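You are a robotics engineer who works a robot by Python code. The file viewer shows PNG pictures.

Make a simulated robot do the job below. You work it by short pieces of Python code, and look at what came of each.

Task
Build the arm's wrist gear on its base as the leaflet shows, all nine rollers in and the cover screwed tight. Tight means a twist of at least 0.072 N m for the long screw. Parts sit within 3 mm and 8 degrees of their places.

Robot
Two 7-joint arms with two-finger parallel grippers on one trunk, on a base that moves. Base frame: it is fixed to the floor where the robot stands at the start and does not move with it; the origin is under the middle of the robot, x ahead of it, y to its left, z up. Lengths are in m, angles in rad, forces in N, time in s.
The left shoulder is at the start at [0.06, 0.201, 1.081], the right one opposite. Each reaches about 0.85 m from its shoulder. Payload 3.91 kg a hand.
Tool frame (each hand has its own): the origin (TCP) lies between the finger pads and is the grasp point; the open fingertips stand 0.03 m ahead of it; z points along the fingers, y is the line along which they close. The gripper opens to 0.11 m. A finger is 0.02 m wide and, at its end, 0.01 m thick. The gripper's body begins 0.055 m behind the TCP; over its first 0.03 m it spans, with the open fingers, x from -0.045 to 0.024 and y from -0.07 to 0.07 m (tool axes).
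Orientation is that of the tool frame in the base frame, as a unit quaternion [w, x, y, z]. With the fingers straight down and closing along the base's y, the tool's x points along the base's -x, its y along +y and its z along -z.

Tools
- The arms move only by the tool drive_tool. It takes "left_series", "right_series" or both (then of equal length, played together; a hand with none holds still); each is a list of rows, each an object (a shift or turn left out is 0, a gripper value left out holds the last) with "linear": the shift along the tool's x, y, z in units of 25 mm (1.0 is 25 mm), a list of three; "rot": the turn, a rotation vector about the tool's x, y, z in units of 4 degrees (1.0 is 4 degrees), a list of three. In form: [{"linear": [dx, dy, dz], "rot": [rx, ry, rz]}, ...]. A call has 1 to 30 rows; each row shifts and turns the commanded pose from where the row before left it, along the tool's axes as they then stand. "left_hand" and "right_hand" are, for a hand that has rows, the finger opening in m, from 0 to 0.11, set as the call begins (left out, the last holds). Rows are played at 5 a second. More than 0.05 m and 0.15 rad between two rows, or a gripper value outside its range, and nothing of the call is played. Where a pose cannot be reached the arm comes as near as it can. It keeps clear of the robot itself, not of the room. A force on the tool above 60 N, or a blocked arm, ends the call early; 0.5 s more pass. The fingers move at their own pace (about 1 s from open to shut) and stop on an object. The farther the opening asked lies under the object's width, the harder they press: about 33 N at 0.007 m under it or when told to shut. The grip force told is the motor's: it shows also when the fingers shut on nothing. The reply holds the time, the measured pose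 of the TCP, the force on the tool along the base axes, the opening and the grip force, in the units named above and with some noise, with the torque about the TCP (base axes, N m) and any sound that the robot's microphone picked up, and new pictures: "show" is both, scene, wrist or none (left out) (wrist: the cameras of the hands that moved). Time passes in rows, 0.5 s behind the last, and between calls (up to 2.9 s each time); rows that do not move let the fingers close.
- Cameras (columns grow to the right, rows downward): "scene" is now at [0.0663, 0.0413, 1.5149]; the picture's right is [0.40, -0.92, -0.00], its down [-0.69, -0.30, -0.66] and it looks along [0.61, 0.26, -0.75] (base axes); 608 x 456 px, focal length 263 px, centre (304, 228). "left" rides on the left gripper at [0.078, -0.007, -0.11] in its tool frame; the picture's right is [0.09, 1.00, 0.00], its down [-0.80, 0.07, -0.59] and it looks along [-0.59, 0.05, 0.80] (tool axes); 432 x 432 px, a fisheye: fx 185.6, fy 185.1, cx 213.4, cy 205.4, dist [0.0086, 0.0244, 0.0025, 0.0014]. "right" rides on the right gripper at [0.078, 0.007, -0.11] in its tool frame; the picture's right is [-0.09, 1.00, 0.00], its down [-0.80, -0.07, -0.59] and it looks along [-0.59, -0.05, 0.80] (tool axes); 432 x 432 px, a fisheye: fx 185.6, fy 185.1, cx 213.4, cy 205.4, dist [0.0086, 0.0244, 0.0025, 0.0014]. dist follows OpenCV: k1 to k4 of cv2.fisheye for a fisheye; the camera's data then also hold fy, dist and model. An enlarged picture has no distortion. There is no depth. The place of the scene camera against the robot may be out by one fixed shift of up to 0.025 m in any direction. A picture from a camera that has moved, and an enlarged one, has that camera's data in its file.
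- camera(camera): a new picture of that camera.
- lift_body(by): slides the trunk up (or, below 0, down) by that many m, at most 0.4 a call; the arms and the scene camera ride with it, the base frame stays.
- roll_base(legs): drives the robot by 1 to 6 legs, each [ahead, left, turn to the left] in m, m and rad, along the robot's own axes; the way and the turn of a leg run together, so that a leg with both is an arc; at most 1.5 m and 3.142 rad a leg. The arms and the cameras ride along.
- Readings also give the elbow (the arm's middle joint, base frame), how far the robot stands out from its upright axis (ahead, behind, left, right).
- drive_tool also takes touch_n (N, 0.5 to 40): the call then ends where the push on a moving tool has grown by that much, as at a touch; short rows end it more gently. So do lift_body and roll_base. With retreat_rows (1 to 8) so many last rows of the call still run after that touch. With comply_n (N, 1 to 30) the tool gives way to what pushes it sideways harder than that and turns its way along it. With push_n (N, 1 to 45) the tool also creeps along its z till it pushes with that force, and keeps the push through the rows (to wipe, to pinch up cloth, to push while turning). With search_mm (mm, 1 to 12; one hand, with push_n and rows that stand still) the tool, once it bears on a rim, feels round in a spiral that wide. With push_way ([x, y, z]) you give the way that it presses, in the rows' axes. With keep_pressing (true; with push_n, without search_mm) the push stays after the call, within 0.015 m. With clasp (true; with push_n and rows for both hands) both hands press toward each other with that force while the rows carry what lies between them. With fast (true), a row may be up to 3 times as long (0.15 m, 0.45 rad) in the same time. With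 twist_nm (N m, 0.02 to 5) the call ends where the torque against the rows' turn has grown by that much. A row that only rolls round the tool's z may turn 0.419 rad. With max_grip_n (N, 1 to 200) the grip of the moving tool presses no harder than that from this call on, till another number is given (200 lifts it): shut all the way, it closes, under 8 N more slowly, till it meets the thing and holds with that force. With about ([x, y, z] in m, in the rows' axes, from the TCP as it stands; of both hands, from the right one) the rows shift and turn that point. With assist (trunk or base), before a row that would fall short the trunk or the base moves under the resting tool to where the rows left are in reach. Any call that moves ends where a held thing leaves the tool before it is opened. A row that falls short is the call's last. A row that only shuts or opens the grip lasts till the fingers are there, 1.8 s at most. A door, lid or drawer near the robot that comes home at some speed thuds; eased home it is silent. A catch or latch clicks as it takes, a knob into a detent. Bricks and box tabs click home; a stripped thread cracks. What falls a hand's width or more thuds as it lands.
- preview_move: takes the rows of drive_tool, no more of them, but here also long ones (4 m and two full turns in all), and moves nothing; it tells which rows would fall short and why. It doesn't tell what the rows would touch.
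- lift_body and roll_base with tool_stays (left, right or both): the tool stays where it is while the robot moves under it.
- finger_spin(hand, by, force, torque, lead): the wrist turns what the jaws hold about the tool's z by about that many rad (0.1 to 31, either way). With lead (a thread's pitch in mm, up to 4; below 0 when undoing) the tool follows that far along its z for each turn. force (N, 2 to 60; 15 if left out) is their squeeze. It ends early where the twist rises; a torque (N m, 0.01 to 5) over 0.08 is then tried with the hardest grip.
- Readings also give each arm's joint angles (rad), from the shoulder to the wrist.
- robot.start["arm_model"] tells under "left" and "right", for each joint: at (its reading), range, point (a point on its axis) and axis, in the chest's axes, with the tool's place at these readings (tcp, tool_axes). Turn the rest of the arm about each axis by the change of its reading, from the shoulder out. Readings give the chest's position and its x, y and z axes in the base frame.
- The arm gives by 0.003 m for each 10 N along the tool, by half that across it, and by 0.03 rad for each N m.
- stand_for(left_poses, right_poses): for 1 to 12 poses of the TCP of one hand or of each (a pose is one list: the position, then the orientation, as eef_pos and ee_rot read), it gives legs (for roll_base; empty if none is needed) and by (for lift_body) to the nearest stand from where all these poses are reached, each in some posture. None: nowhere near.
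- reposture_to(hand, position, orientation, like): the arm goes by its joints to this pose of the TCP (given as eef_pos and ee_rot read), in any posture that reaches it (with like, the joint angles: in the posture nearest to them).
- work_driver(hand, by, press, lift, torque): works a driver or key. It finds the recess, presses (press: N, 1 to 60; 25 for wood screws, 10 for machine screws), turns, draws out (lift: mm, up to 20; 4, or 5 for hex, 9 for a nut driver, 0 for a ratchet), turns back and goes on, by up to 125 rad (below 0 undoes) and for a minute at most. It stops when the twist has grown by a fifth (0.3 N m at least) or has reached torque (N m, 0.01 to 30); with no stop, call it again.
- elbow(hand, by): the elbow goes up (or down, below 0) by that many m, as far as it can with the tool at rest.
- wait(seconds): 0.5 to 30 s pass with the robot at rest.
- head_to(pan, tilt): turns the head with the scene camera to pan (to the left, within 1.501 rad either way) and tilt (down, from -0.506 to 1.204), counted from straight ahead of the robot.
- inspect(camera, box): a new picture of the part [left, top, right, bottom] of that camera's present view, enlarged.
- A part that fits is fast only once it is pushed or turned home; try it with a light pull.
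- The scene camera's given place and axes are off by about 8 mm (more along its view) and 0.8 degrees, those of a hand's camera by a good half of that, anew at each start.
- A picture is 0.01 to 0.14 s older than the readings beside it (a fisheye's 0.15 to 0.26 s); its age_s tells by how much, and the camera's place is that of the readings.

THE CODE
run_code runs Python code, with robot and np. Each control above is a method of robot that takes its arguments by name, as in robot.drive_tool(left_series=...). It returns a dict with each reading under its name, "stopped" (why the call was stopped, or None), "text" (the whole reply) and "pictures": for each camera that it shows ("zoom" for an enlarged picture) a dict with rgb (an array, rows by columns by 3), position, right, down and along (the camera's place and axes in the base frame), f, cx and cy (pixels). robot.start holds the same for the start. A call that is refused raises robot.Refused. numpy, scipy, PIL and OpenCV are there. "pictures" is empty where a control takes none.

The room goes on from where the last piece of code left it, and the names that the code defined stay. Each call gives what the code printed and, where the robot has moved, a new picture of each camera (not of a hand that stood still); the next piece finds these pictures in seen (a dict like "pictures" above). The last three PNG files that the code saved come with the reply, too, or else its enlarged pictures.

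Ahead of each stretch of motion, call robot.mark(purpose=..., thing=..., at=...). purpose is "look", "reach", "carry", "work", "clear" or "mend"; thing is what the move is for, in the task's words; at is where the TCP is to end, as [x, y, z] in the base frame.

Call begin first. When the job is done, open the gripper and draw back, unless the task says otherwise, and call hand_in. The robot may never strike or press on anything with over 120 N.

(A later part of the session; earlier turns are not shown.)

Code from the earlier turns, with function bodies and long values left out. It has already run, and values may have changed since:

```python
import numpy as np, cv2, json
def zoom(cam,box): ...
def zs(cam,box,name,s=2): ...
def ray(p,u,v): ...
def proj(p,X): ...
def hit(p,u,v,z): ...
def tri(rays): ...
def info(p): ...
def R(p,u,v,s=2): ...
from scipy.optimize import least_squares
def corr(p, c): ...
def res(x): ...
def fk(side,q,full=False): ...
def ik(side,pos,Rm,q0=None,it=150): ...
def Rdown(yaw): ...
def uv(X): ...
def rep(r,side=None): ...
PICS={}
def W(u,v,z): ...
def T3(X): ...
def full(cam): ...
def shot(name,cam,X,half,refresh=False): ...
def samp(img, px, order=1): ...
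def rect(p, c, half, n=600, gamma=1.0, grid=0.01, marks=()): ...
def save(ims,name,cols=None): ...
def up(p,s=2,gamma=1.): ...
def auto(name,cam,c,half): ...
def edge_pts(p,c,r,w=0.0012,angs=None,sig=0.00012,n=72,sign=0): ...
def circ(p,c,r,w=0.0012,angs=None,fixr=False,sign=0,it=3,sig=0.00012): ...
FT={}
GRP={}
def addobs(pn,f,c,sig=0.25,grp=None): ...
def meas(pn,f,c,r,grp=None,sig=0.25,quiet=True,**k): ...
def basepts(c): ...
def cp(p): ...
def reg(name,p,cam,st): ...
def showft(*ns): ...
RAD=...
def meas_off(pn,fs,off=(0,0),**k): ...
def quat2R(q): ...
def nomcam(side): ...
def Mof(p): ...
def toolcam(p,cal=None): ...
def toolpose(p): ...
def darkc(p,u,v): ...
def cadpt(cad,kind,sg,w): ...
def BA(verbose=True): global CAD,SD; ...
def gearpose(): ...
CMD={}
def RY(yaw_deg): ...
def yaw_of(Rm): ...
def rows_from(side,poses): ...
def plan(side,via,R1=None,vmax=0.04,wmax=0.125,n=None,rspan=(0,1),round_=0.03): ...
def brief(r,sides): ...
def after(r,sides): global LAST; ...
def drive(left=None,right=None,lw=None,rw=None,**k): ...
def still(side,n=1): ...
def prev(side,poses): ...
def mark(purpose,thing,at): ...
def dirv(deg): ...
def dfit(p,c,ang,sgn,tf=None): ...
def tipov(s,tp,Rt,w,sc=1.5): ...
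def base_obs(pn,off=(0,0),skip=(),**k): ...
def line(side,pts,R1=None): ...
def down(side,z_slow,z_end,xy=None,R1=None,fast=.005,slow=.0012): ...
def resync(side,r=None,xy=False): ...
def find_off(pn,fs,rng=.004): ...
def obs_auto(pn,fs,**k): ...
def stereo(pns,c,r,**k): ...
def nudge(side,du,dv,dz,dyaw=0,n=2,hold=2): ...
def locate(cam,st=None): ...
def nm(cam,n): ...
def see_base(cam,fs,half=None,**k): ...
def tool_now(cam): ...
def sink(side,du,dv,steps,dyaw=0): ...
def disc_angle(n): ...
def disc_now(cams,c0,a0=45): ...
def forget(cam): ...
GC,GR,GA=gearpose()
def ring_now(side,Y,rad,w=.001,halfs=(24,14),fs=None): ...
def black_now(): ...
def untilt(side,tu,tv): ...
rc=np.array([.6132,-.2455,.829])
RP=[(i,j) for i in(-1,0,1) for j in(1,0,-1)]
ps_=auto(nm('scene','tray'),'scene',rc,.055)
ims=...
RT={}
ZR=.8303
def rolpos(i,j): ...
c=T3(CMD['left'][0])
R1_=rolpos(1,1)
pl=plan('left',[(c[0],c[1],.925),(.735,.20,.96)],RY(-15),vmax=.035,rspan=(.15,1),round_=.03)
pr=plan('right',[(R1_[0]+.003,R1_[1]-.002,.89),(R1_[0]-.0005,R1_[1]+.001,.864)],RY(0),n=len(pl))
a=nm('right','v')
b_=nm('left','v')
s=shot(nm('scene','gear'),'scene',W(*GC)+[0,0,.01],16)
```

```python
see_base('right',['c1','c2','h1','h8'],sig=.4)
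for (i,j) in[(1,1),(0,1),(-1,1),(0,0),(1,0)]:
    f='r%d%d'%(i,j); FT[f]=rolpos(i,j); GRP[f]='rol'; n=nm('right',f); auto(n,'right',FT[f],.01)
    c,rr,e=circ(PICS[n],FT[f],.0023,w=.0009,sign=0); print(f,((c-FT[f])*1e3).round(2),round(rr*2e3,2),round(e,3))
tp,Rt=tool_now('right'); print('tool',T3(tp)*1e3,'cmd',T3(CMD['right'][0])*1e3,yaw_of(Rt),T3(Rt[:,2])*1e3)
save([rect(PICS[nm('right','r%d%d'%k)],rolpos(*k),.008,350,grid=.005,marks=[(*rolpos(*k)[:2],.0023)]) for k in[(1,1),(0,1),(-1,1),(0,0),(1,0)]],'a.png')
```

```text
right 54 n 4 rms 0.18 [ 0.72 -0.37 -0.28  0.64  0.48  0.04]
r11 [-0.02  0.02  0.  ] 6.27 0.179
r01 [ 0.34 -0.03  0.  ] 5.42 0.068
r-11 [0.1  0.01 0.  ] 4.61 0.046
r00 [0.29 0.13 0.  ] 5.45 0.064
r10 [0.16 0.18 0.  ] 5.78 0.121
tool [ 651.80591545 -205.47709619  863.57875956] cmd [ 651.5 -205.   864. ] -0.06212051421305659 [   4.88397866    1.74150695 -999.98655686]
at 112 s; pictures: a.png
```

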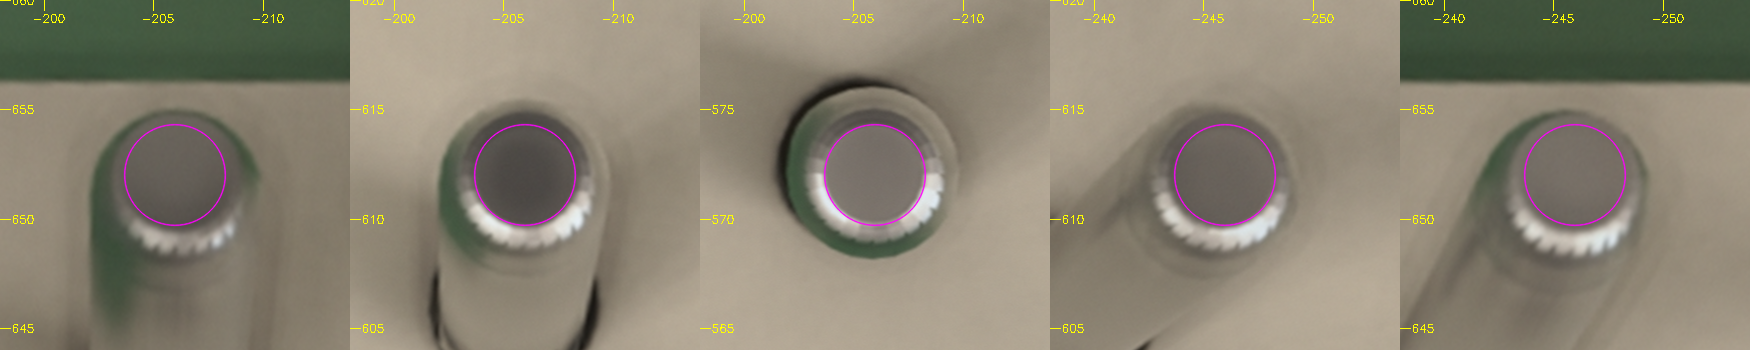

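```python
OFFT=np.array([.0003,-.0005,-.0004])
g=R1_+[0,0,.0162]-OFFT
r=drive(right=plan('right',[g],vmax=.007))
r=drive(right=still('right',1),rw=0.0,max_grip_n=15)
assert 0.005<r['right_grip_width']<0.009
H=FT['h0']; tx=H[:2]-[.0005,-.0012]
mark('carry','roller',(tx[0],tx[1],.87))
ps=plan('right',[(g[0],g[1],.922),(tx[0],tx[1],.922),(tx[0],tx[1],.905)],RY(0),vmax=.03,round_=.025); prev('right',ps)
r=drive(right=ps+[ps[-1]]*2)
tp,Rt=tool_now('right')
a=nm('right','v'); shot(a,'right',tp+Rt@np.array([0,0,.05]),24); b_=nm('left','v'); shot(b_,'left',tp+Rt@np.array([0,0,.045]),12); s=nm('scene','v'); shot(s,'scene',tp+Rt@np.array([0,0,.05]),12)
save([up(PICS[a],2),up(PICS[b_],2),up(PICS[s],1.5)],'a.png',2)
```

```text
t=113.2 stopped=None
 right pos [ 650.  -204.7  845.6] (vs cmd [-1.7  0.8 -1.3]) yaw -0.07 tilt [2.3 1.6] F(uvz) [ 0.1  0.2 -0.8] Tq [ 0.01  0.01 -0.05] w 0.0177 gf 0.0 q [-0.05  0.75  0.12  2.09 -0.92  0.55  1.  ]
 right joints allow a turn about the tool's z of: [3.84, -4.189]
t=114.4 stopped=None
 right pos [ 650.1 -205.2  845.3] (vs cmd [-1.6  0.3 -1.6]) yaw -0.07 tilt [ 3.9 -0.7] F(uvz) [ 0.2 -1.   1.6] Tq [-0.04 -0.01  0.02] w 0.0068 gf 24.4 q [-0.06  0.75  0.12  2.09 -0.92  0.55  1.  ]
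 right joints allow a turn about the tool's z of: [3.84, -4.189]
10 every row is in reach
t=117.2 stopped=None
 right pos [650.4 -75.8 904.8] (vs cmd [-1.3  0.4 -0.2]) yaw -0.07 tilt [6.3 0.9] F(uvz) [-0.1  0.8  0.2] Tq [-0.   -0.01  0.02] w 0.0066 gf 25.0 q [-0.32  0.79  0.27  1.92 -0.73  0.78  1.15]
 right joints allow a turn about the tool's z of: [3.316, -4.538]
at 117 s; pictures: scene, right, a.png
```

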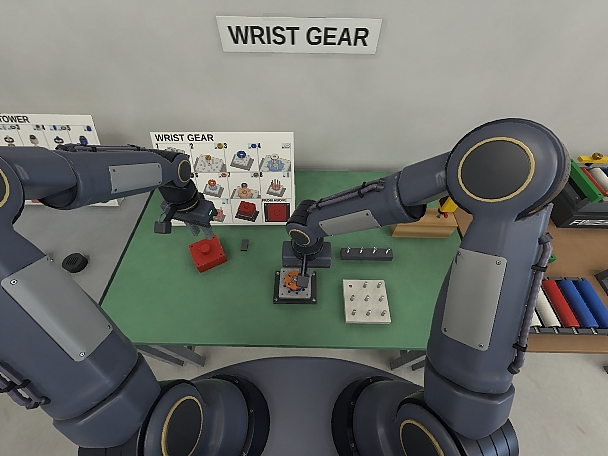

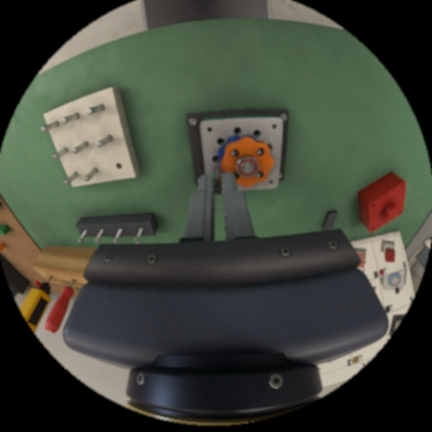

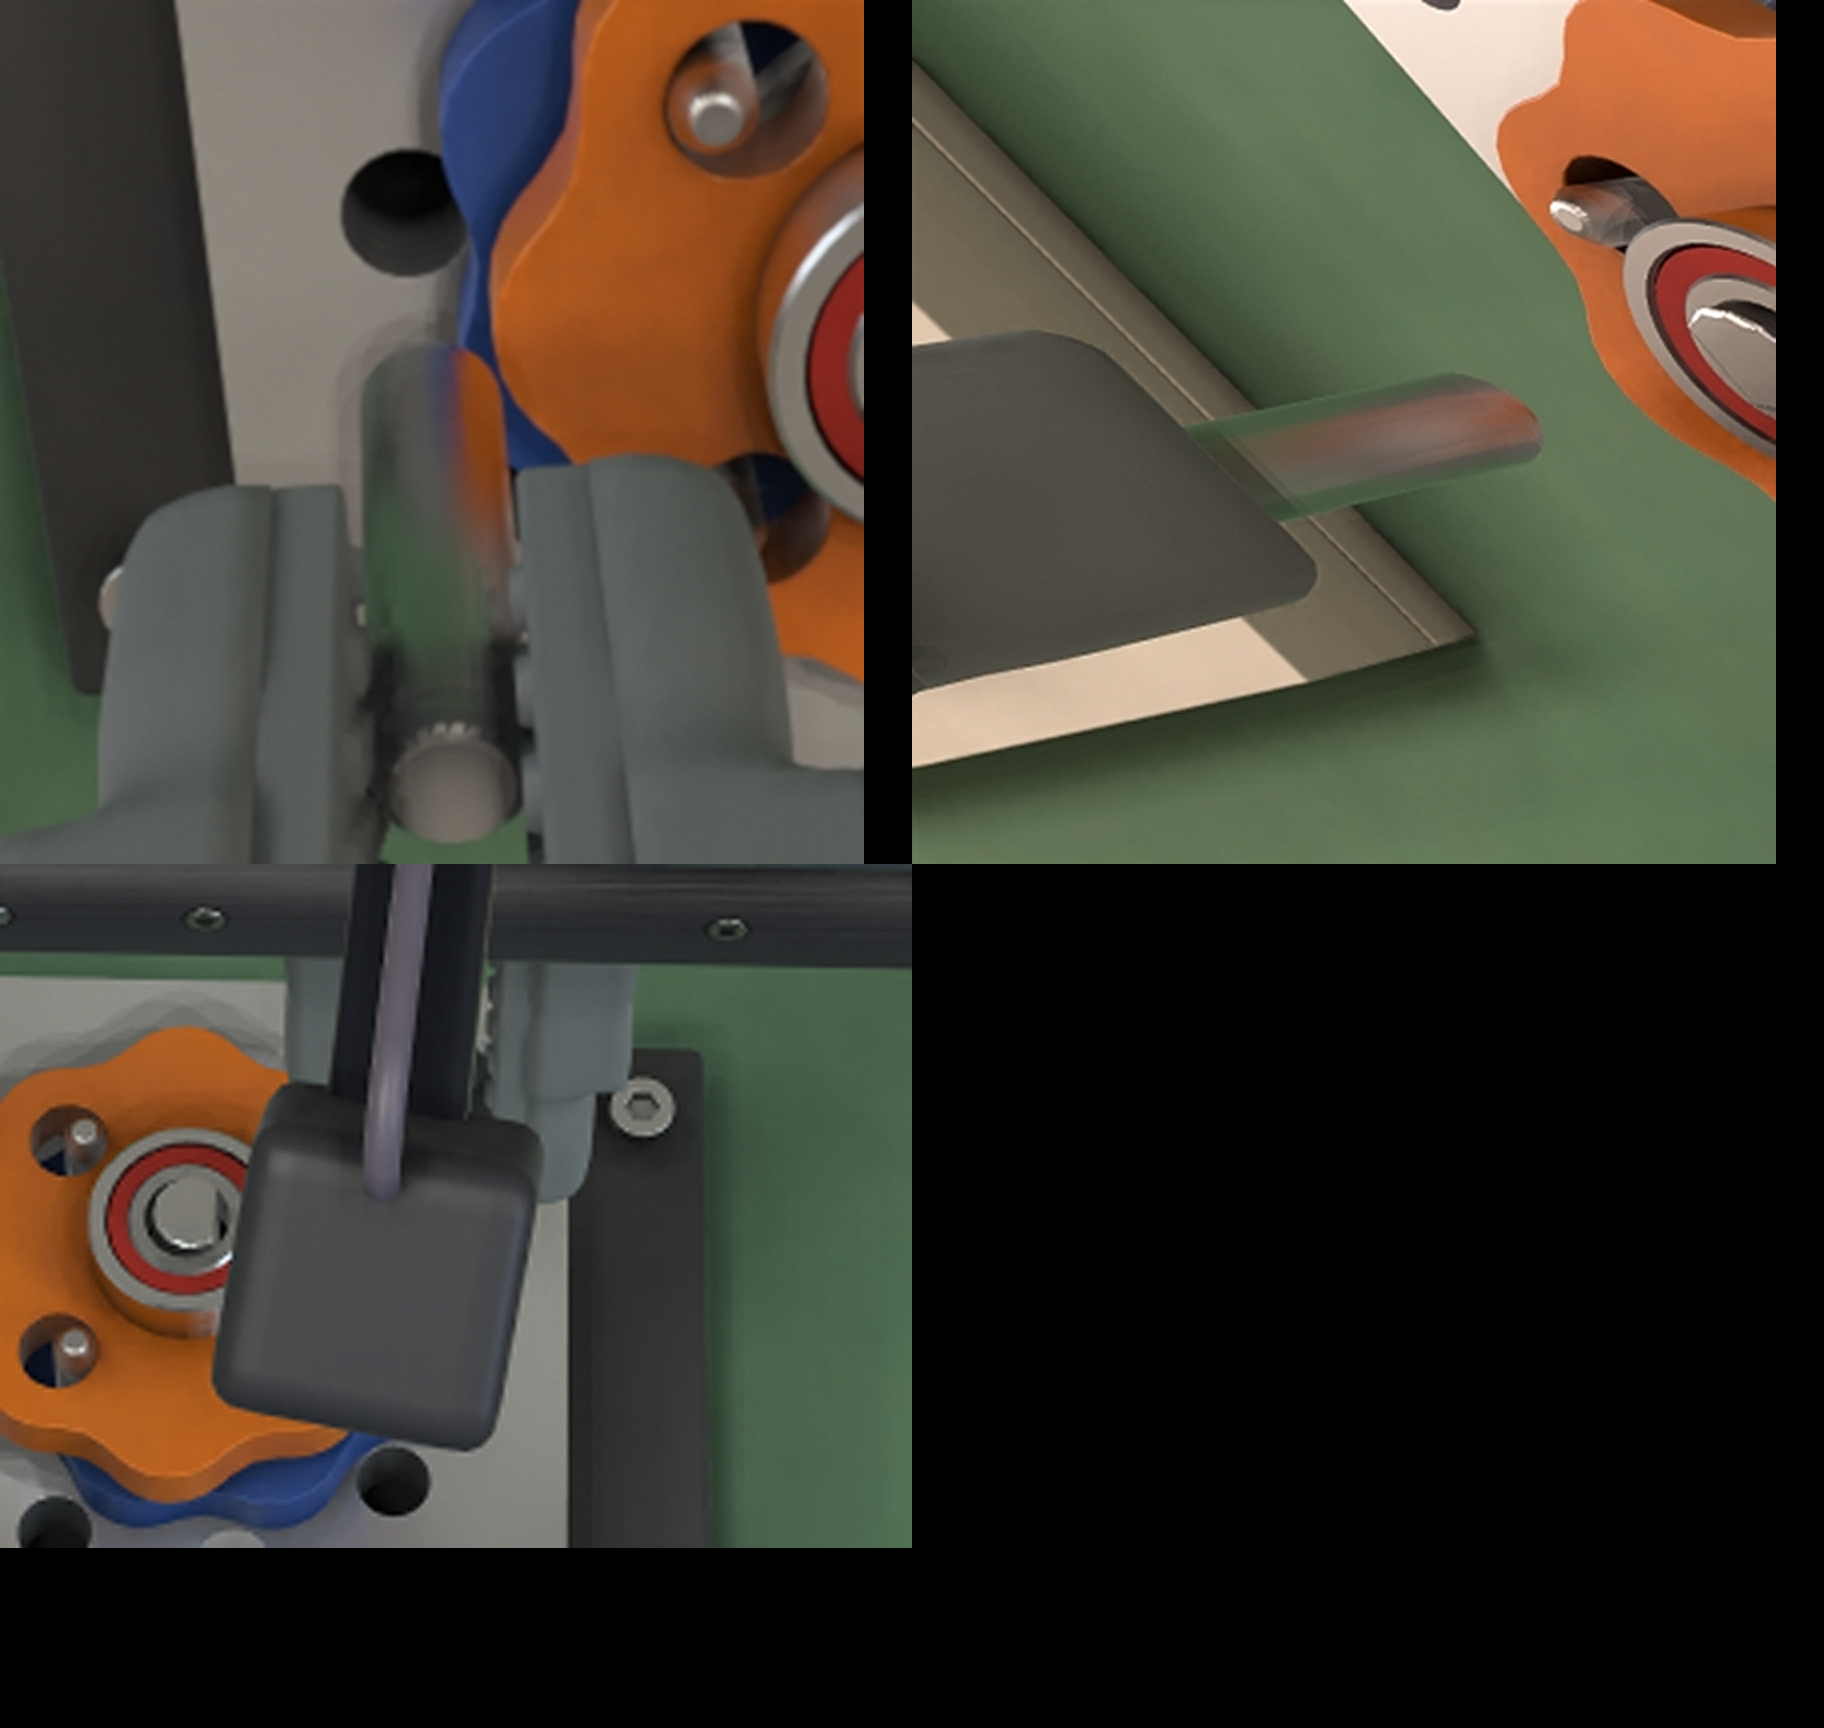

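```python
see_base('right',['c2','c3','h6','h7','h5'],50); see_base('left',['c0','c3','c2','h5','h6','h4'],sig=.35)
tp,Rt=tool_now('right'); print('tool',T3(tp)*1e3,'cmd',T3(CMD['right'][0])*1e3,yaw_of(Rt),T3(Rt[:,2])*1e3,'hole',H*1e3)
def rod(top,bot,prof,n=40):
    ax=(bot-top)/np.linalg.norm(bot-top); e1=np.cross(ax,[1,0,0.]); e1/=np.linalg.norm(e1); e2=np.cross(ax,e1); a=np.linspace(0,2*np.pi,n,endpoint=False)
    ring=np.cos(a)[:,None]*e1+np.sin(a)[:,None]*e2
    return [(top+ax*s if s>=0 else bot+ax*(s+1e-9))+ring*r for s,r in prof]
RPROF=[(0,.0023),(.0008,.0031),(.003,.00375),(-.003,.00375),(-.0008,.0031),(-1e-9,.0023)]
def overlay(p,rings,sc=2,gamma=.8,show=(0,),col=(255,0,255),im=None,hull=True):
    im=up(p,sc,gamma) if im is None else im; pc=cp(p); P=[proj(pc,r)*sc-.5 for r in rings]
    if hull:
        h=cv2.convexHull(np.concatenate(P).astype(np.float32))[:,0]; cv2.polylines(im,[(h*16).astype(np.int32)],True,col,1,cv2.LINE_AA,4)
    for k in show: cv2.polylines(im,[(P[k]*16).astype(np.int32)],True,col,1,cv2.LINE_AA,4)
    return im
X=lambda x,y,z: tp+Rt@np.array([x,y,z])*1e-3
c,rr,e=circ(PICS[a],T3(X(-.5,0,16)),.0023,w=.0008); print('top in tool',Rt.T@(W(*c)-tp)*1e3,rr,e)
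rings=rod(X(-.5,0,16),X(-.5,0,57),RPROF)
save([overlay(PICS[a],rings),overlay(PICS[b_],rings)],'a.png')
```

```text
right 57 n 5 rms 0.21 [ 0.23 -0.4  -0.82  0.54  0.07  0.13]
left 57 n 6 rms 0.13 [ 0.54  0.75  0.94 -1.08  0.76 -0.33]
tool [651.00835718 -76.23686601 904.39252694] cmd [651.65333754 -76.22292034 905.        ] -0.08426006318293337 [   4.88609792    2.12497783 -999.98580516] hole [652.15333754 -77.42292034 820.21458212]
top in tool [-1.12788193  0.27112029 16.00364405] 0.0031170390987539857 0.11543444427028482
at 117 s; pictures: a.png
```

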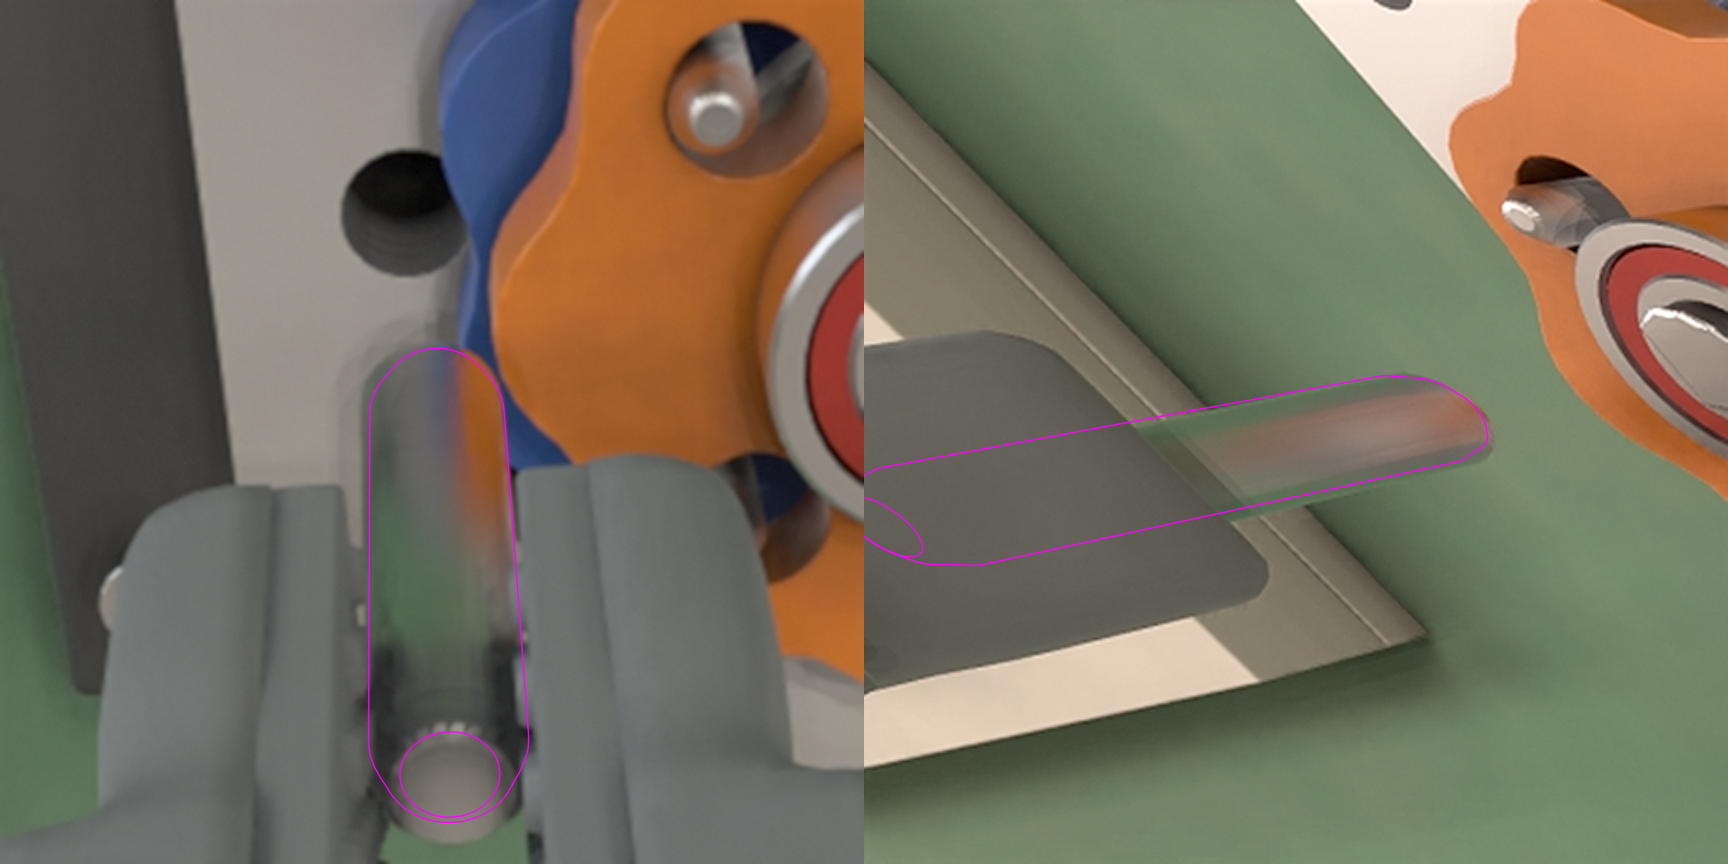

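```python
from scipy.ndimage import gaussian_filter1d
def sil_pts(pc,top,bot,prof,smin,n=14):
    """silhouette points (px) of the rod's sides from smin on, and of its lower end, with outward normals"""
    rings=rod(top,bot,prof,72); P=np.concatenate([proj(pc,r) for r in rings]); h=cv2.convexHull(P.astype(np.float32))[:,0].astype(float)
    h=np.vstack([h,h[:1]]); s=np.r_[0,np.cumsum(np.linalg.norm(np.diff(h,axis=0),axis=1))]; t=np.linspace(0,s[-1],160,endpoint=False)
    Q=np.c_[np.interp(t,s,h[:,0]),np.interp(t,s,h[:,1])]; d=np.roll(Q,-1,0)-np.roll(Q,1,0); N=np.c_[d[:,1],-d[:,0]]; N/=np.linalg.norm(N,axis=1)[:,None]
    if ((Q-Q.mean(0))*N).sum()<0: N=-N
    ax=(bot-top)/np.linalg.norm(bot-top); a0=proj(pc,top+ax*smin); a1=proj(pc,bot); keep=(Q-a0)@(a1-a0)>0
    return Q[keep],N[keep],h
def hull_dist(h,E):
    A=h[:-1];D=h[1:]-A; L=np.linalg.norm(D,axis=1); ok=L>1e-6; A,D,L=A[ok],D[ok],L[ok]; N=np.c_[D[:,1],-D[:,0]]/L[:,None]
    if ((A-A.mean(0))*N).sum()<0: N=-N
    return ((E[:,None]-A[None])*N[None]).sum(2).max(1)
def fit_rod(views,tp,Rt,x0,sd,prof_f,ws=(.0011,.0006,.0004)):
    """x = top x,y,z, bottom x,y, length, radius (mm, tool frame)"""
    x=np.array(x0,float)
    def ends(x):
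        top=tp+Rt@(x[:3]*1e-3); return top,tp+Rt@(np.array([x[3],x[4],x[2]+x[5]])*1e-3)
    for w in ws:
        Es=[]
        for pn,smin in views:
            p=PICS[pn]; pc=cp(p); top,bot=ends(x); Q,N,_=sil_pts(pc,top,bot,prof_f(x[6]),smin)
            k=np.linalg.norm(proj(pc,bot+np.array(pc['down'])*.001)-proj(pc,bot))*1e3; t=np.arange(-w*k-3,w*k+3,.25)
            T_=np.c_[-N[:,1],N[:,0]]; im=sum(samp(p['rgb'],Q[:,None]+N[:,None]*t[None,:,None]+T_[:,None]*o) for o in(-2,-1,0,1,2))/5
            g=np.linalg.norm(gaussian_filter1d(im,4,axis=1,order=1,mode='nearest'),axis=2); g[:,np.abs(t)>w*k]=0
            j=g.argmax(1); ok=(g.max(1)>.35)&(np.abs(t[j])<w*k-.5); Es.append((pc,(Q+N*t[j][:,None])[ok],k))
        def f(x):
            top,bot=ends(x); r=[]
            for pc,E,k in Es:
                P=np.concatenate([proj(pc,q) for q in rod(top,bot,prof_f(x[6]),48)]); i=cv2.convexHull(P.astype(np.float32),returnPoints=False)[:,0]; h=P[np.r_[i,i[0]]]
                r+=list(hull_dist(h,E)/k*1e3/.25)
            r=np.array(r); r=np.sign(r)*np.sqrt(np.log1p((r/.6)**2))*.6
            d=x-np.array(x0); d[3]-=d[0]; d[4]-=d[1]
            return np.r_[r,d/np.array(sd)]
        s=least_squares(f,x,diff_step=1e-3,x_scale=1.,jac=lambda x:np.array([(f(x+e)-f(x-e))/.02 for e in np.eye(7)*.01]).T); x=s.x
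    return x,ends(x)
rprof=lambda R:[(0,.0023),(.0008,.0032),(.002,R*1e-3),(-.002,R*1e-3),(-.0008,.0032),(-1e-9,.0023)]
x,(top,bot)=fit_rod([(a,.014),(b_,.020)],tp,Rt,[-1.1,0,15.2,-1.1,0,42,3.8],[.7,.3,.7,.7,.5,2,.2],rprof)
print(x.round(2),'bottom - hole',((T3(bot)-H)*1e3).round(2),'top - hole',((T3(top)-H)*1e3).round(2))
rings=rod(top,bot,rprof(x[6])); save([overlay(PICS[a],rings),overlay(PICS[b_],rings)],'a.png')
```

```text
[-1.32 -0.06 15.25 -0.7  -0.28 42.29  3.98] bottom - hole [-0.16  1.02 26.64] top - hole [ 0.25  1.15 68.94]
at 117 s; pictures: a.png
```

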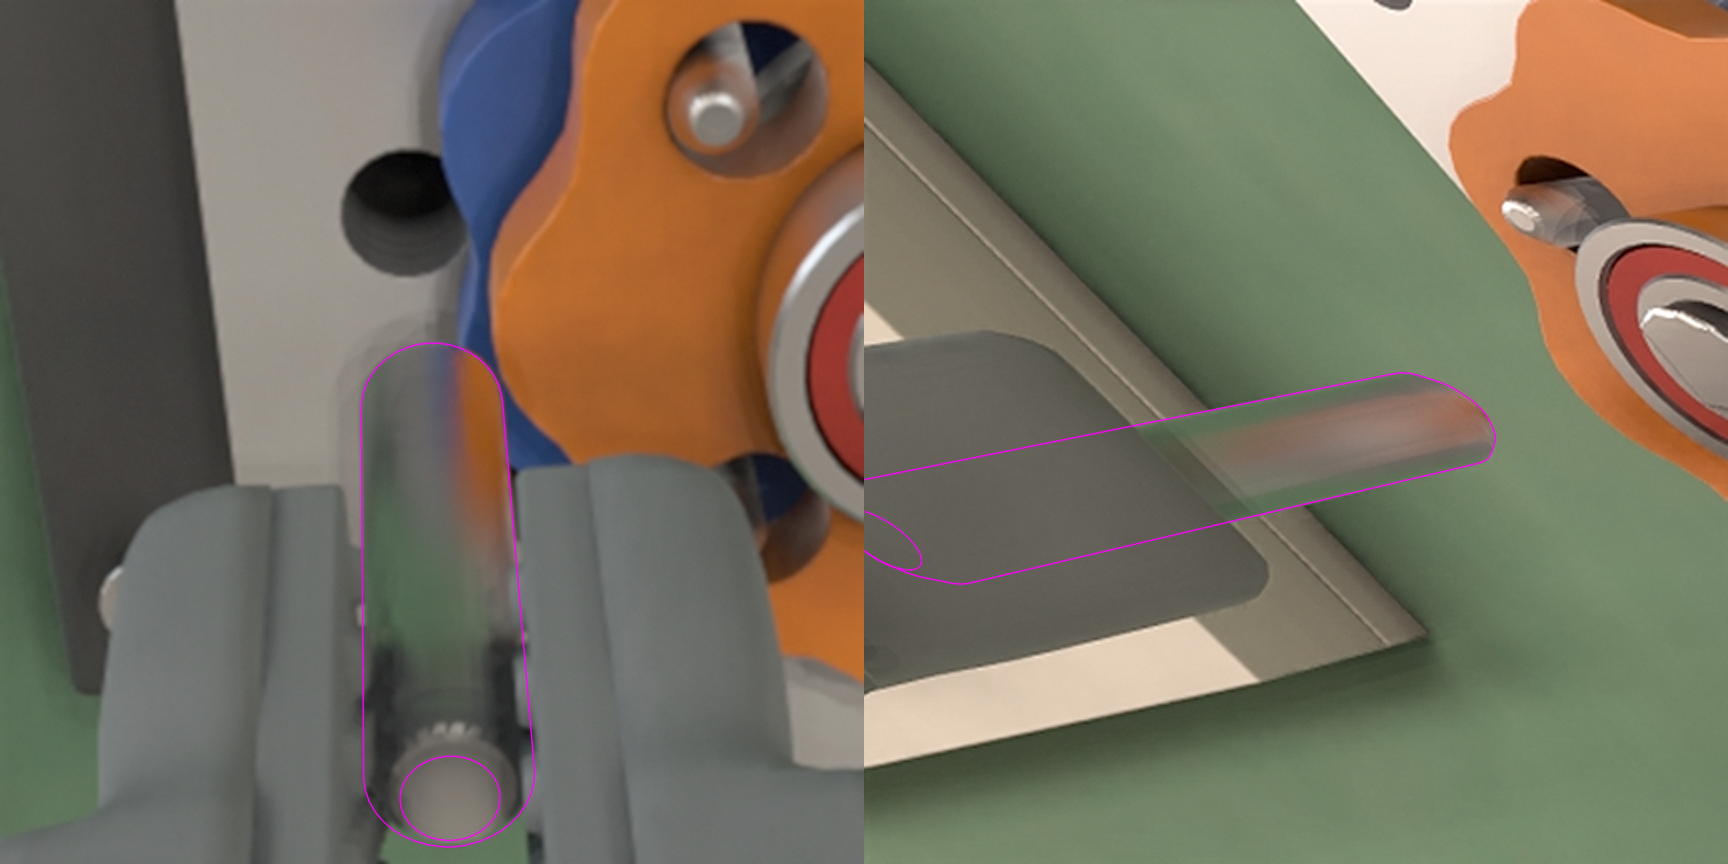

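```python
RL,RR=42.3,3.9
def roller_down(du,dv,zb,ztool):
    total=(ztool-(GC[2]+.0243+.0258))*1e3
    segs=[(.5,.5),(max(zb-21.5,.5),2.5)]; rest=total-.5-max(zb-21.5,.5)
    segs+=[(rest,1.8)]
    return sink('right',du,dv,segs)
ps=roller_down(.00015,-.001,26.6,T3(tp)[2]); print(len(ps))
r=drive(right=ps,touch_n=4)
if r['stopped']: resync('right')
see_base('right',['c2','c3','h6','h7'],62)
tp,Rt=tool_now('right'); print('tool',(T3(tp)-H)*1e3)
a=nm('right','v'); shot(a,'right',tp+Rt@np.array([0,0,.035]),28); b_=nm('left','v'); shot(b_,'left',tp+Rt@np.array([0,0,.03]),12)
save([up(PICS[a],1.6),up(PICS[b_],1.6)],'a.png',2)
```

```text
20
t=121.5 stopped=None
 right pos [650.4 -77.7 870.6] (vs cmd [-1.4 -0.4 -0.3]) yaw -0.07 tilt [4.3 1.3] F(uvz) [ 0.3  0.2 -0.6] Tq [ 0.07 -0.01  0.  ] w 0.0066 gf 24.7 q [-0.32  0.87  0.23  1.92 -0.81  0.7   1.21]
 right joints allow a turn about the tool's z of: [3.316, -4.538]
right 58 n 4 rms 0.26 [-0.35  0.3  -1.75  0.34 -0.09  1.15]
tool [-1.19243392 -0.3817578  52.16555758]
at 121 s; pictures: scene, right, a.png
```

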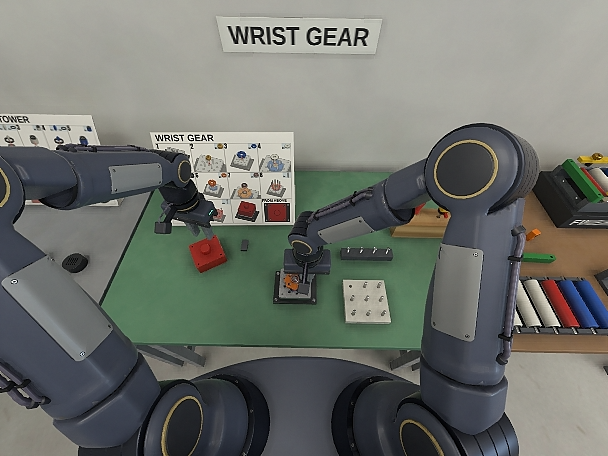

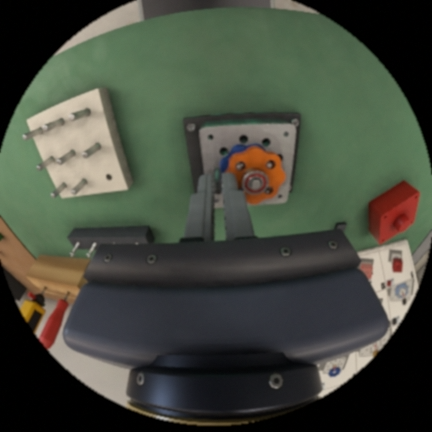

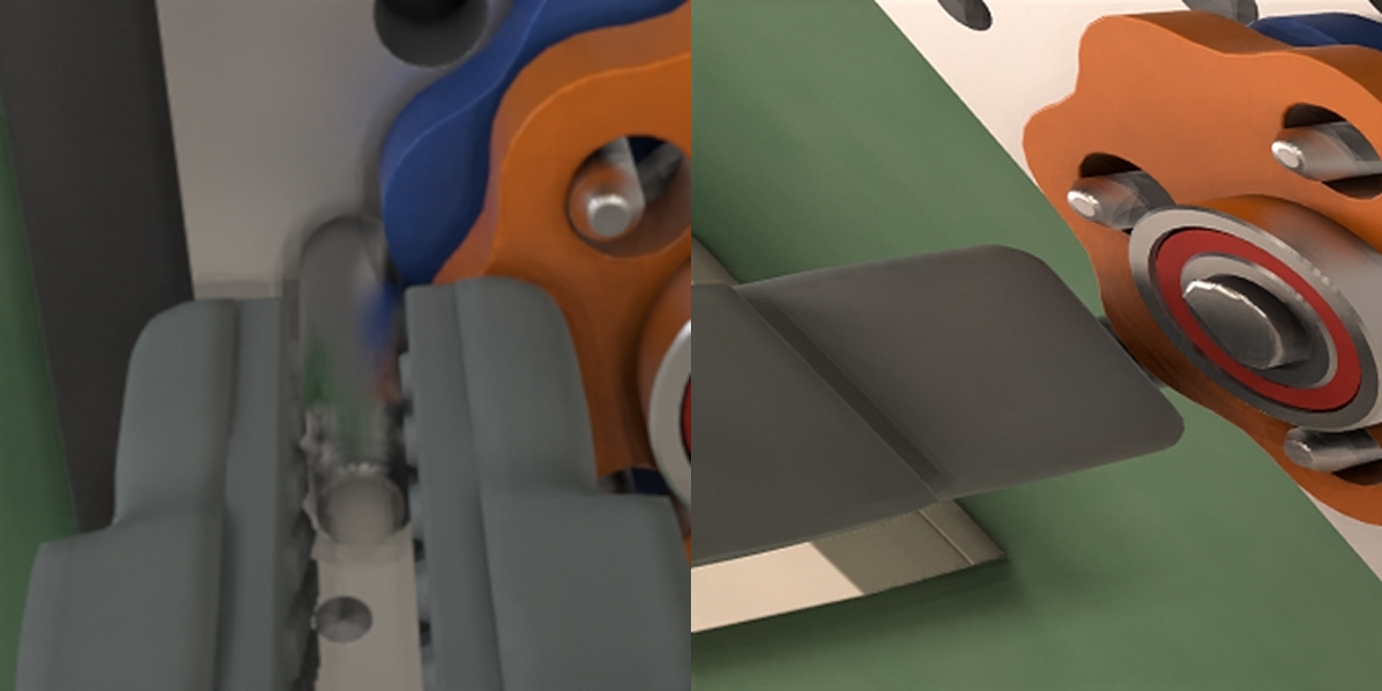

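```python
ORDER=[((0,1),5,20),((-1,1),1,40),((1,0),6,60),((0,0),2,80),((-1,0),7,100),((1,-1),3,120),((0,-1),8,140),((-1,-1),4,160)]
def fetch(ij,yaw,off=None):
    off=OFFT if off is None else off
    c=T3(CMD['right'][0]); g=rolpos(*ij)+[0,0,.0162]-off
    mark('clear','roller',(c[0],c[1],.895))
    r=drive(right=still('right',1),rw=0.0145)
    mark('reach','roller',g)
    ps=plan('right',[(c[0],c[1],.90),(g[0],g[1],.89),g],RY(yaw),vmax=.03,rspan=(.15,.8),round_=.022)
    r=drive(right=ps+[ps[-1]])
    return g
def check_tray(ij):
    tp,Rt=tool_now('right'); n=nm('right','cap'); P=rolpos(*ij); shot(n,'right',W(*P),20)
    X=tp+Rt@np.array([0,0,(Rt.T@(W(*P)-tp))[2]])
    Y=Rt.T@(W(*P)-tp); print('tool',(T3(tp)*1e3).round(1),'roller in tool by readings',(Y*1e3).round(2))
    return overlay(PICS[n],rod(W(*P),W(*P)-[0,0,.028],[(0,.0023),(.0008,.0032),(.002,.0039),(-1e-9,.0039)]),1.6)
g=fetch((0,1),20)
im=check_tray((0,1))
see_base('scene',['c0','c1','c2','c3','h6','h7'],20); see_base('left',['c0','c3','c2','h5','h6','h4'],sig=.35)
def roller_top(k,z0=.030):
    c=FT['h%d'%k]+[0,0,z0]; a=nm('scene','top%d'%k); b=nm('left','top%d'%k); auto(a,'scene',c,.01); shot(b,'left',W(*c),9)
    rings=rod(W(*c),W(*c)-[0,0,z0],[(0,.0023),(.0008,.0032),(.002,.0039),(-1e-9,.0039)])
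    return [overlay(PICS[a],rings,1.5),overlay(PICS[b],rings,1.6)]
save([im]+roller_top(0),'a.png',3)
```

```text
t=122.4 stopped=None
 right pos [650.2 -76.2 868.8] (vs cmd [-1.6  1.  -2.1]) yaw -0.07 tilt [4.3 1.3] F(uvz) [0.4 0.3 0.4] Tq [-0.02  0.01 -0.02] w 0.0146 gf 0.0 q [-0.32  0.88  0.23  1.92 -0.81  0.7   1.21]
 right joints allow a turn about the tool's z of: [3.316, -4.538]
t=125.0 stopped=None
 right pos [ 609.  -206.6  844.7] (vs cmd [-2.7 -1.1 -2.2]) yaw 20.23 tilt [0. 0.] F(uvz) [0.4 1.4 0. ] Tq [-0.02 -0.05  0.02] w 0.0146 gf 0.1 q [-0.04  0.72  0.15  2.23 -1.08  0.51  0.84]
 right joints allow a turn about the tool's z of: [4.189, -4.014]
tool [ 610.4 -207.1  844.2] roller in tool by readings [-1.87  0.44 13.91]
scene 60 n 6 rms 0.2 [-0.    0.01  0.47 -0.1  -0.01 -0.13]
left 60 n 6 rms 0.14 [ 0.62  0.78  1.02 -1.18  0.67 -0.3 ]
at 125 s; pictures: scene, right
```

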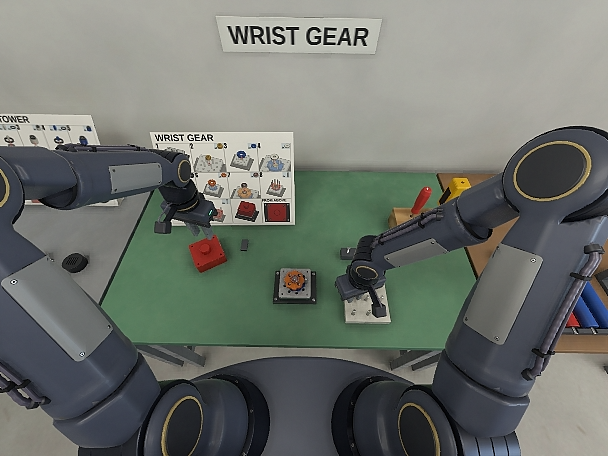

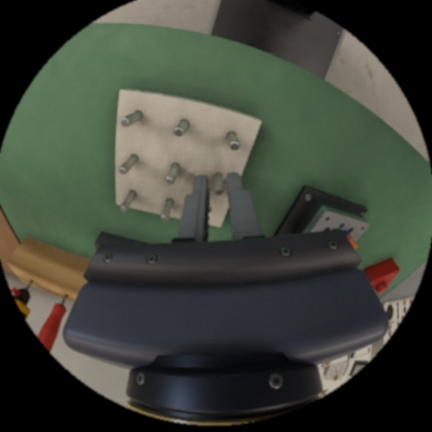

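```python
save([im]+roller_top(0),'a.png',2)
```

```text
at 125 s; pictures: a.png
```

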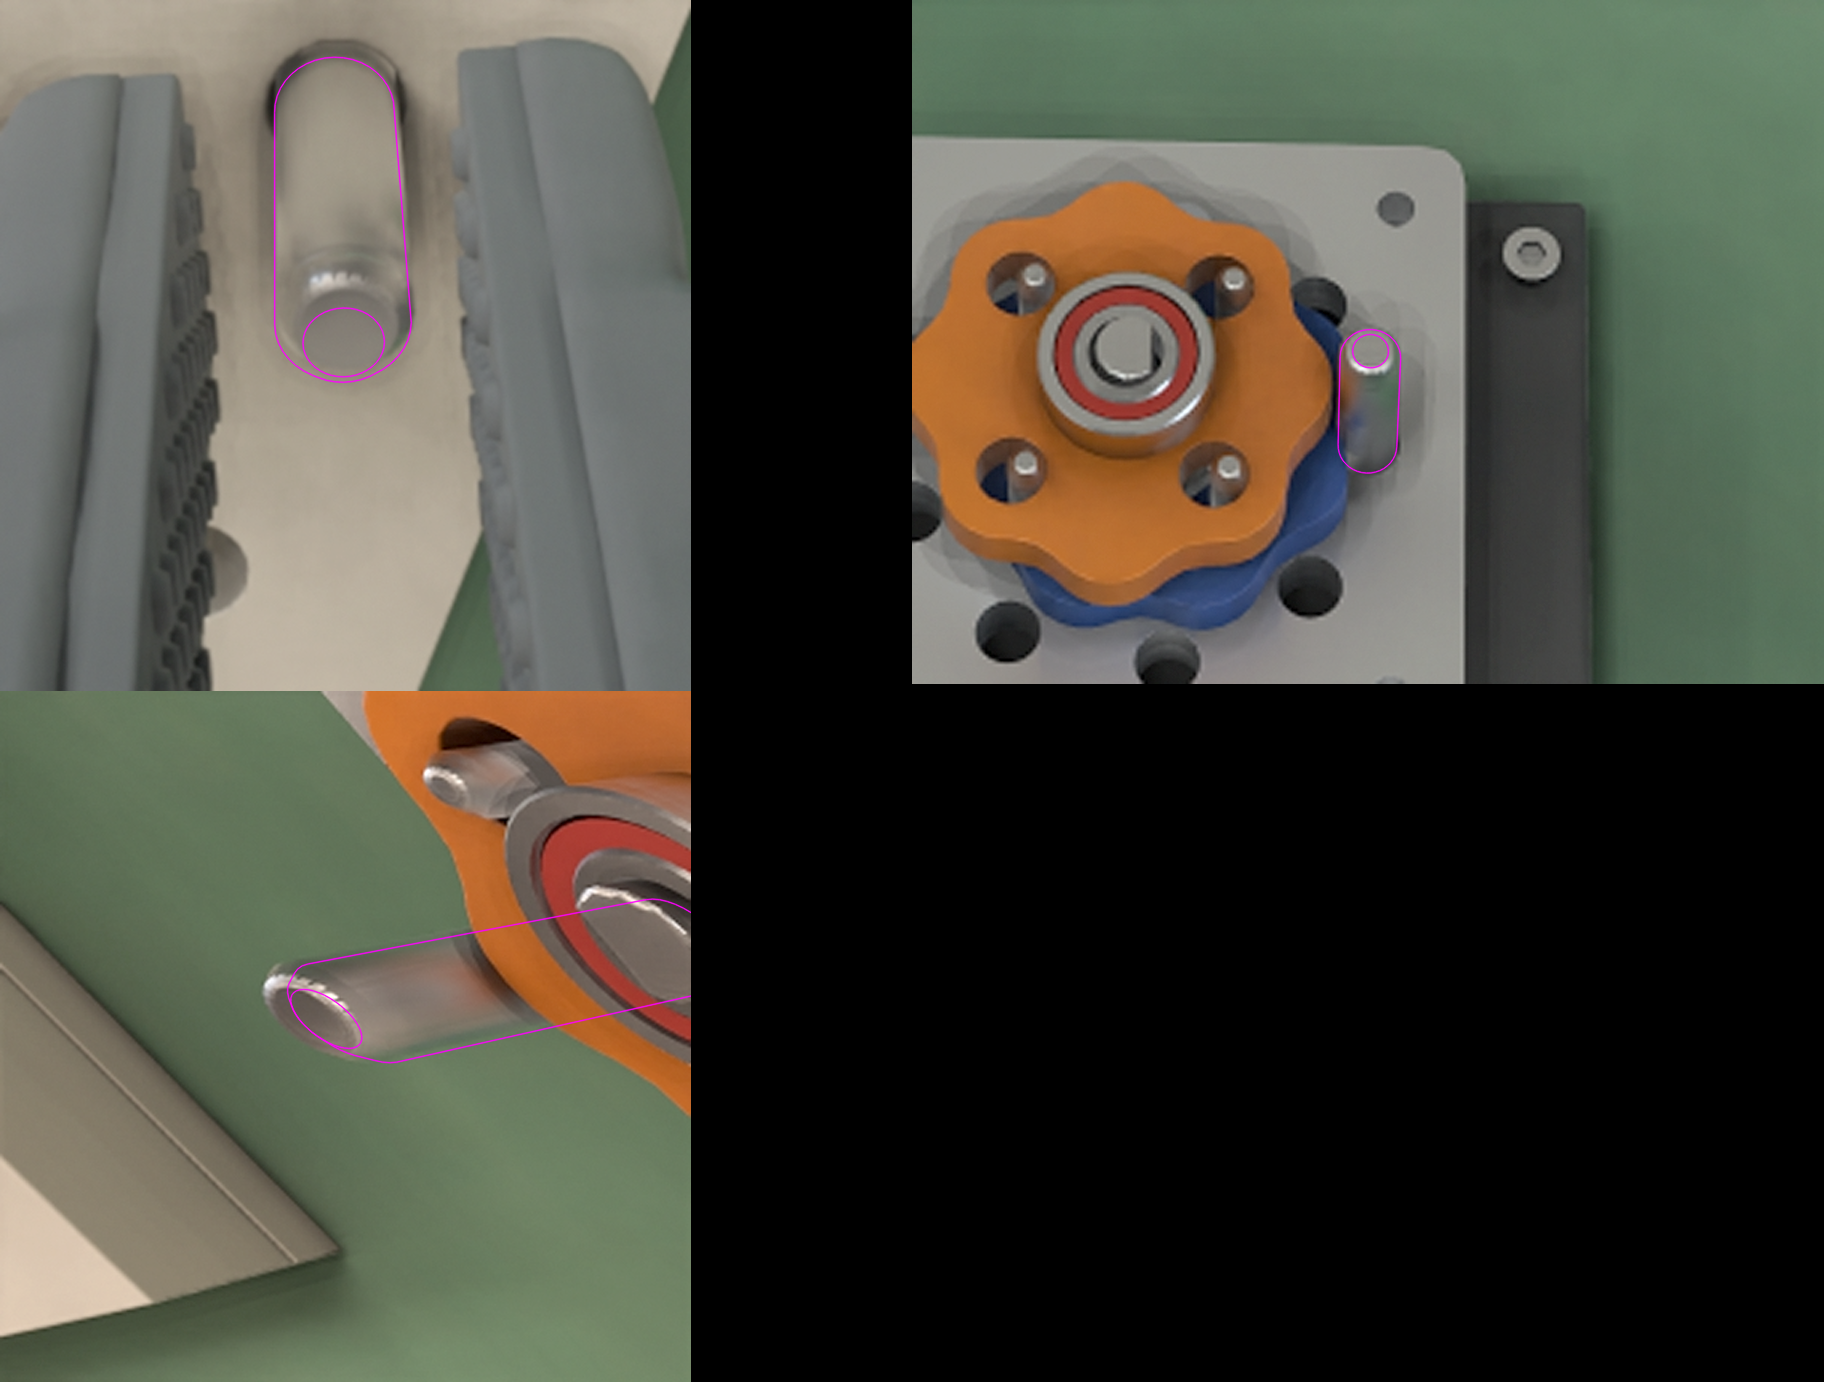

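```python
FILLED={0}
def see_auto(cam,half=None,X=None,sig=.3,extra=()):
    n=nm(cam,'base')
    if half: shot(n,cam,W(*GC) if X is None else X,half)
    else: auto(n,cam,GC,.045)
    fs=['c%d'%k for k in range(4)]+['h%d'%k for k in range(9) if k not in FILLED]+list(extra)
    p=PICS[n]; hh,ww=p['rgb'].shape[:2]
    fs=[f for f in fs if (lambda q:12<q[0]<ww-12 and 12<q[1]<hh-12)(proj(cp(p),W(*FT[f])))]
    off=find_off(n,fs,.003); good=[]
    for f in fs:
        try: c,rr,e=circ(p,FT[f]+[*off,0],RAD[f],sign=1,w=.001)
        except Exception: continue
        ee=edge_pts(p,c,rr,.0004,sign=1); fr=np.mean(np.abs(np.hypot(ee[:,0]-c[0],ee[:,1]-c[1])-rr)<.00015)*len(ee)/72
        if fr>.8 and abs(rr-RAD[f])<.00025 and np.linalg.norm(c[:2]-FT[f][:2]-off)<.0009: addobs(n,f,c,sig); good.append(f)
    print(cam,good,end=' '); 
    if good: locate(cam)
    return good
OFFG={}
def carry(k,yaw,off=(-.0006,0.)):
    r=drive(right=still('right',1),rw=0.0,max_grip_n=15)
    assert 0.005<r['right_grip_width']<0.009
    g=T3(CMD['right'][0]); H=FT['h%d'%k]; tx=H[:2]-np.array(off)
    mark('carry','roller',(tx[0],tx[1],.87))
    ps=plan('right',[(g[0],g[1],.922),(tx[0],tx[1],.922),(tx[0],tx[1],.9045)],RY(yaw),vmax=.03,round_=.022)
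    r=drive(right=ps+[ps[-1]]*2)
    assert 0.005<r['right_grip_width']<0.009
def measure_roller(k,z0=15.3):
    H=FT['h%d'%k]; see_auto('right',54); see_auto('left',sig=.35)
    tp,Rt=tool_now('right'); a=nm('right','v'); shot(a,'right',tp+Rt@np.array([0,0,.04]),22); b=nm('left','v'); shot(b,'left',tp+Rt@np.array([0,0,.045]),12)
    # coarse x of the roller from its cap
    best=None
    for x0 in np.arange(-3,3.1,1.):
        c,rr,e=circ(PICS[a],T3(tp+Rt@np.array([x0,0,z0])*1e-3),.0031,w=.0006,fixr=True); ee=edge_pts(PICS[a],c,.0031,.0003)
        sc=np.median(ee[:,2])/(e+.05)
        if best is None or sc>best[0]: best=(sc,Rt.T@(W(*c)-tp)*1e3)
    xc=best[1][0]
    x,(top,bot)=fit_rod([(a,.014),(b,.022)],tp,Rt,[xc,0,z0,xc,0,RL,RR],[.6,.3,1.,.7,.4,.1,.05],rprof)
    db=(T3(bot)-H); dt=T3(top)-H
    print('true-cmd',((T3(tp)-T3(CMD['right'][0]))*1e3).round(2),'cap x',round(xc,2),'fit',x.round(2),'bottom-hole',(db*1e3).round(2),'top-hole',(dt*1e3).round(2))
    rings=rod(top,bot,rprof(x[6])); save([overlay(PICS[a],rings,1.6),overlay(PICS[b],rings,1.6)],'a.png')
    return db,dt,T3(tp)
carry(5,20)
db,dt,tt=measure_roller(5,14.8)
```

```text
t=126.2 stopped=None
 right pos [ 610.6 -207.8  844.8] (vs cmd [-1.1 -2.3 -2.1]) yaw 19.97 tilt [ 4. -2.] F(uvz) [ 0.4 -0.4  1.7] Tq [-0.06 -0.02 -0.02] w 0.0068 gf 26.0 q [-0.04  0.72  0.15  2.23 -1.08  0.51  0.85]
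 right joints allow a turn about the tool's z of: [4.189, -4.014]
t=129.2 stopped=None
 right pos [641.2 -18.7 902. ] (vs cmd [-1.1 -1.4 -2.5]) yaw 20.12 tilt [-0.  4.] F(uvz) [ 0.9 -0.4 -0.4] Tq [-0.02  0.02  0.  ] w 0.0068 gf 26.7 q [-0.39  0.9   0.36  1.82 -0.77  0.86  0.94]
 right joints allow a turn about the tool's z of: [3.491, -4.189]
right ['c1', 'c2', 'c3', 'h5', 'h6', 'h7', 'h8'] right 62 n 7 rms 0.21 [ 0.87 -1.09  0.41  0.13 -0.    0.18]
left ['c0', 'c1', 'c3', 'h3', 'h4', 'h5', 'h6'] left 62 n 7 rms 0.17 [ 0.38  0.64  1.09 -1.43  0.86 -0.18]
true-cmd [-0.61 -0.77 -1.7 ] cap x -0.33 fit [-7.100e-01 -3.000e-02  1.472e+01 -6.800e-01  1.000e-01  4.230e+01
  3.970e+00] bottom-hole [ 0.68 -0.23 25.57] top-hole [ 0.69 -0.5  67.87]
at 129 s; pictures: scene, right, a.png
```

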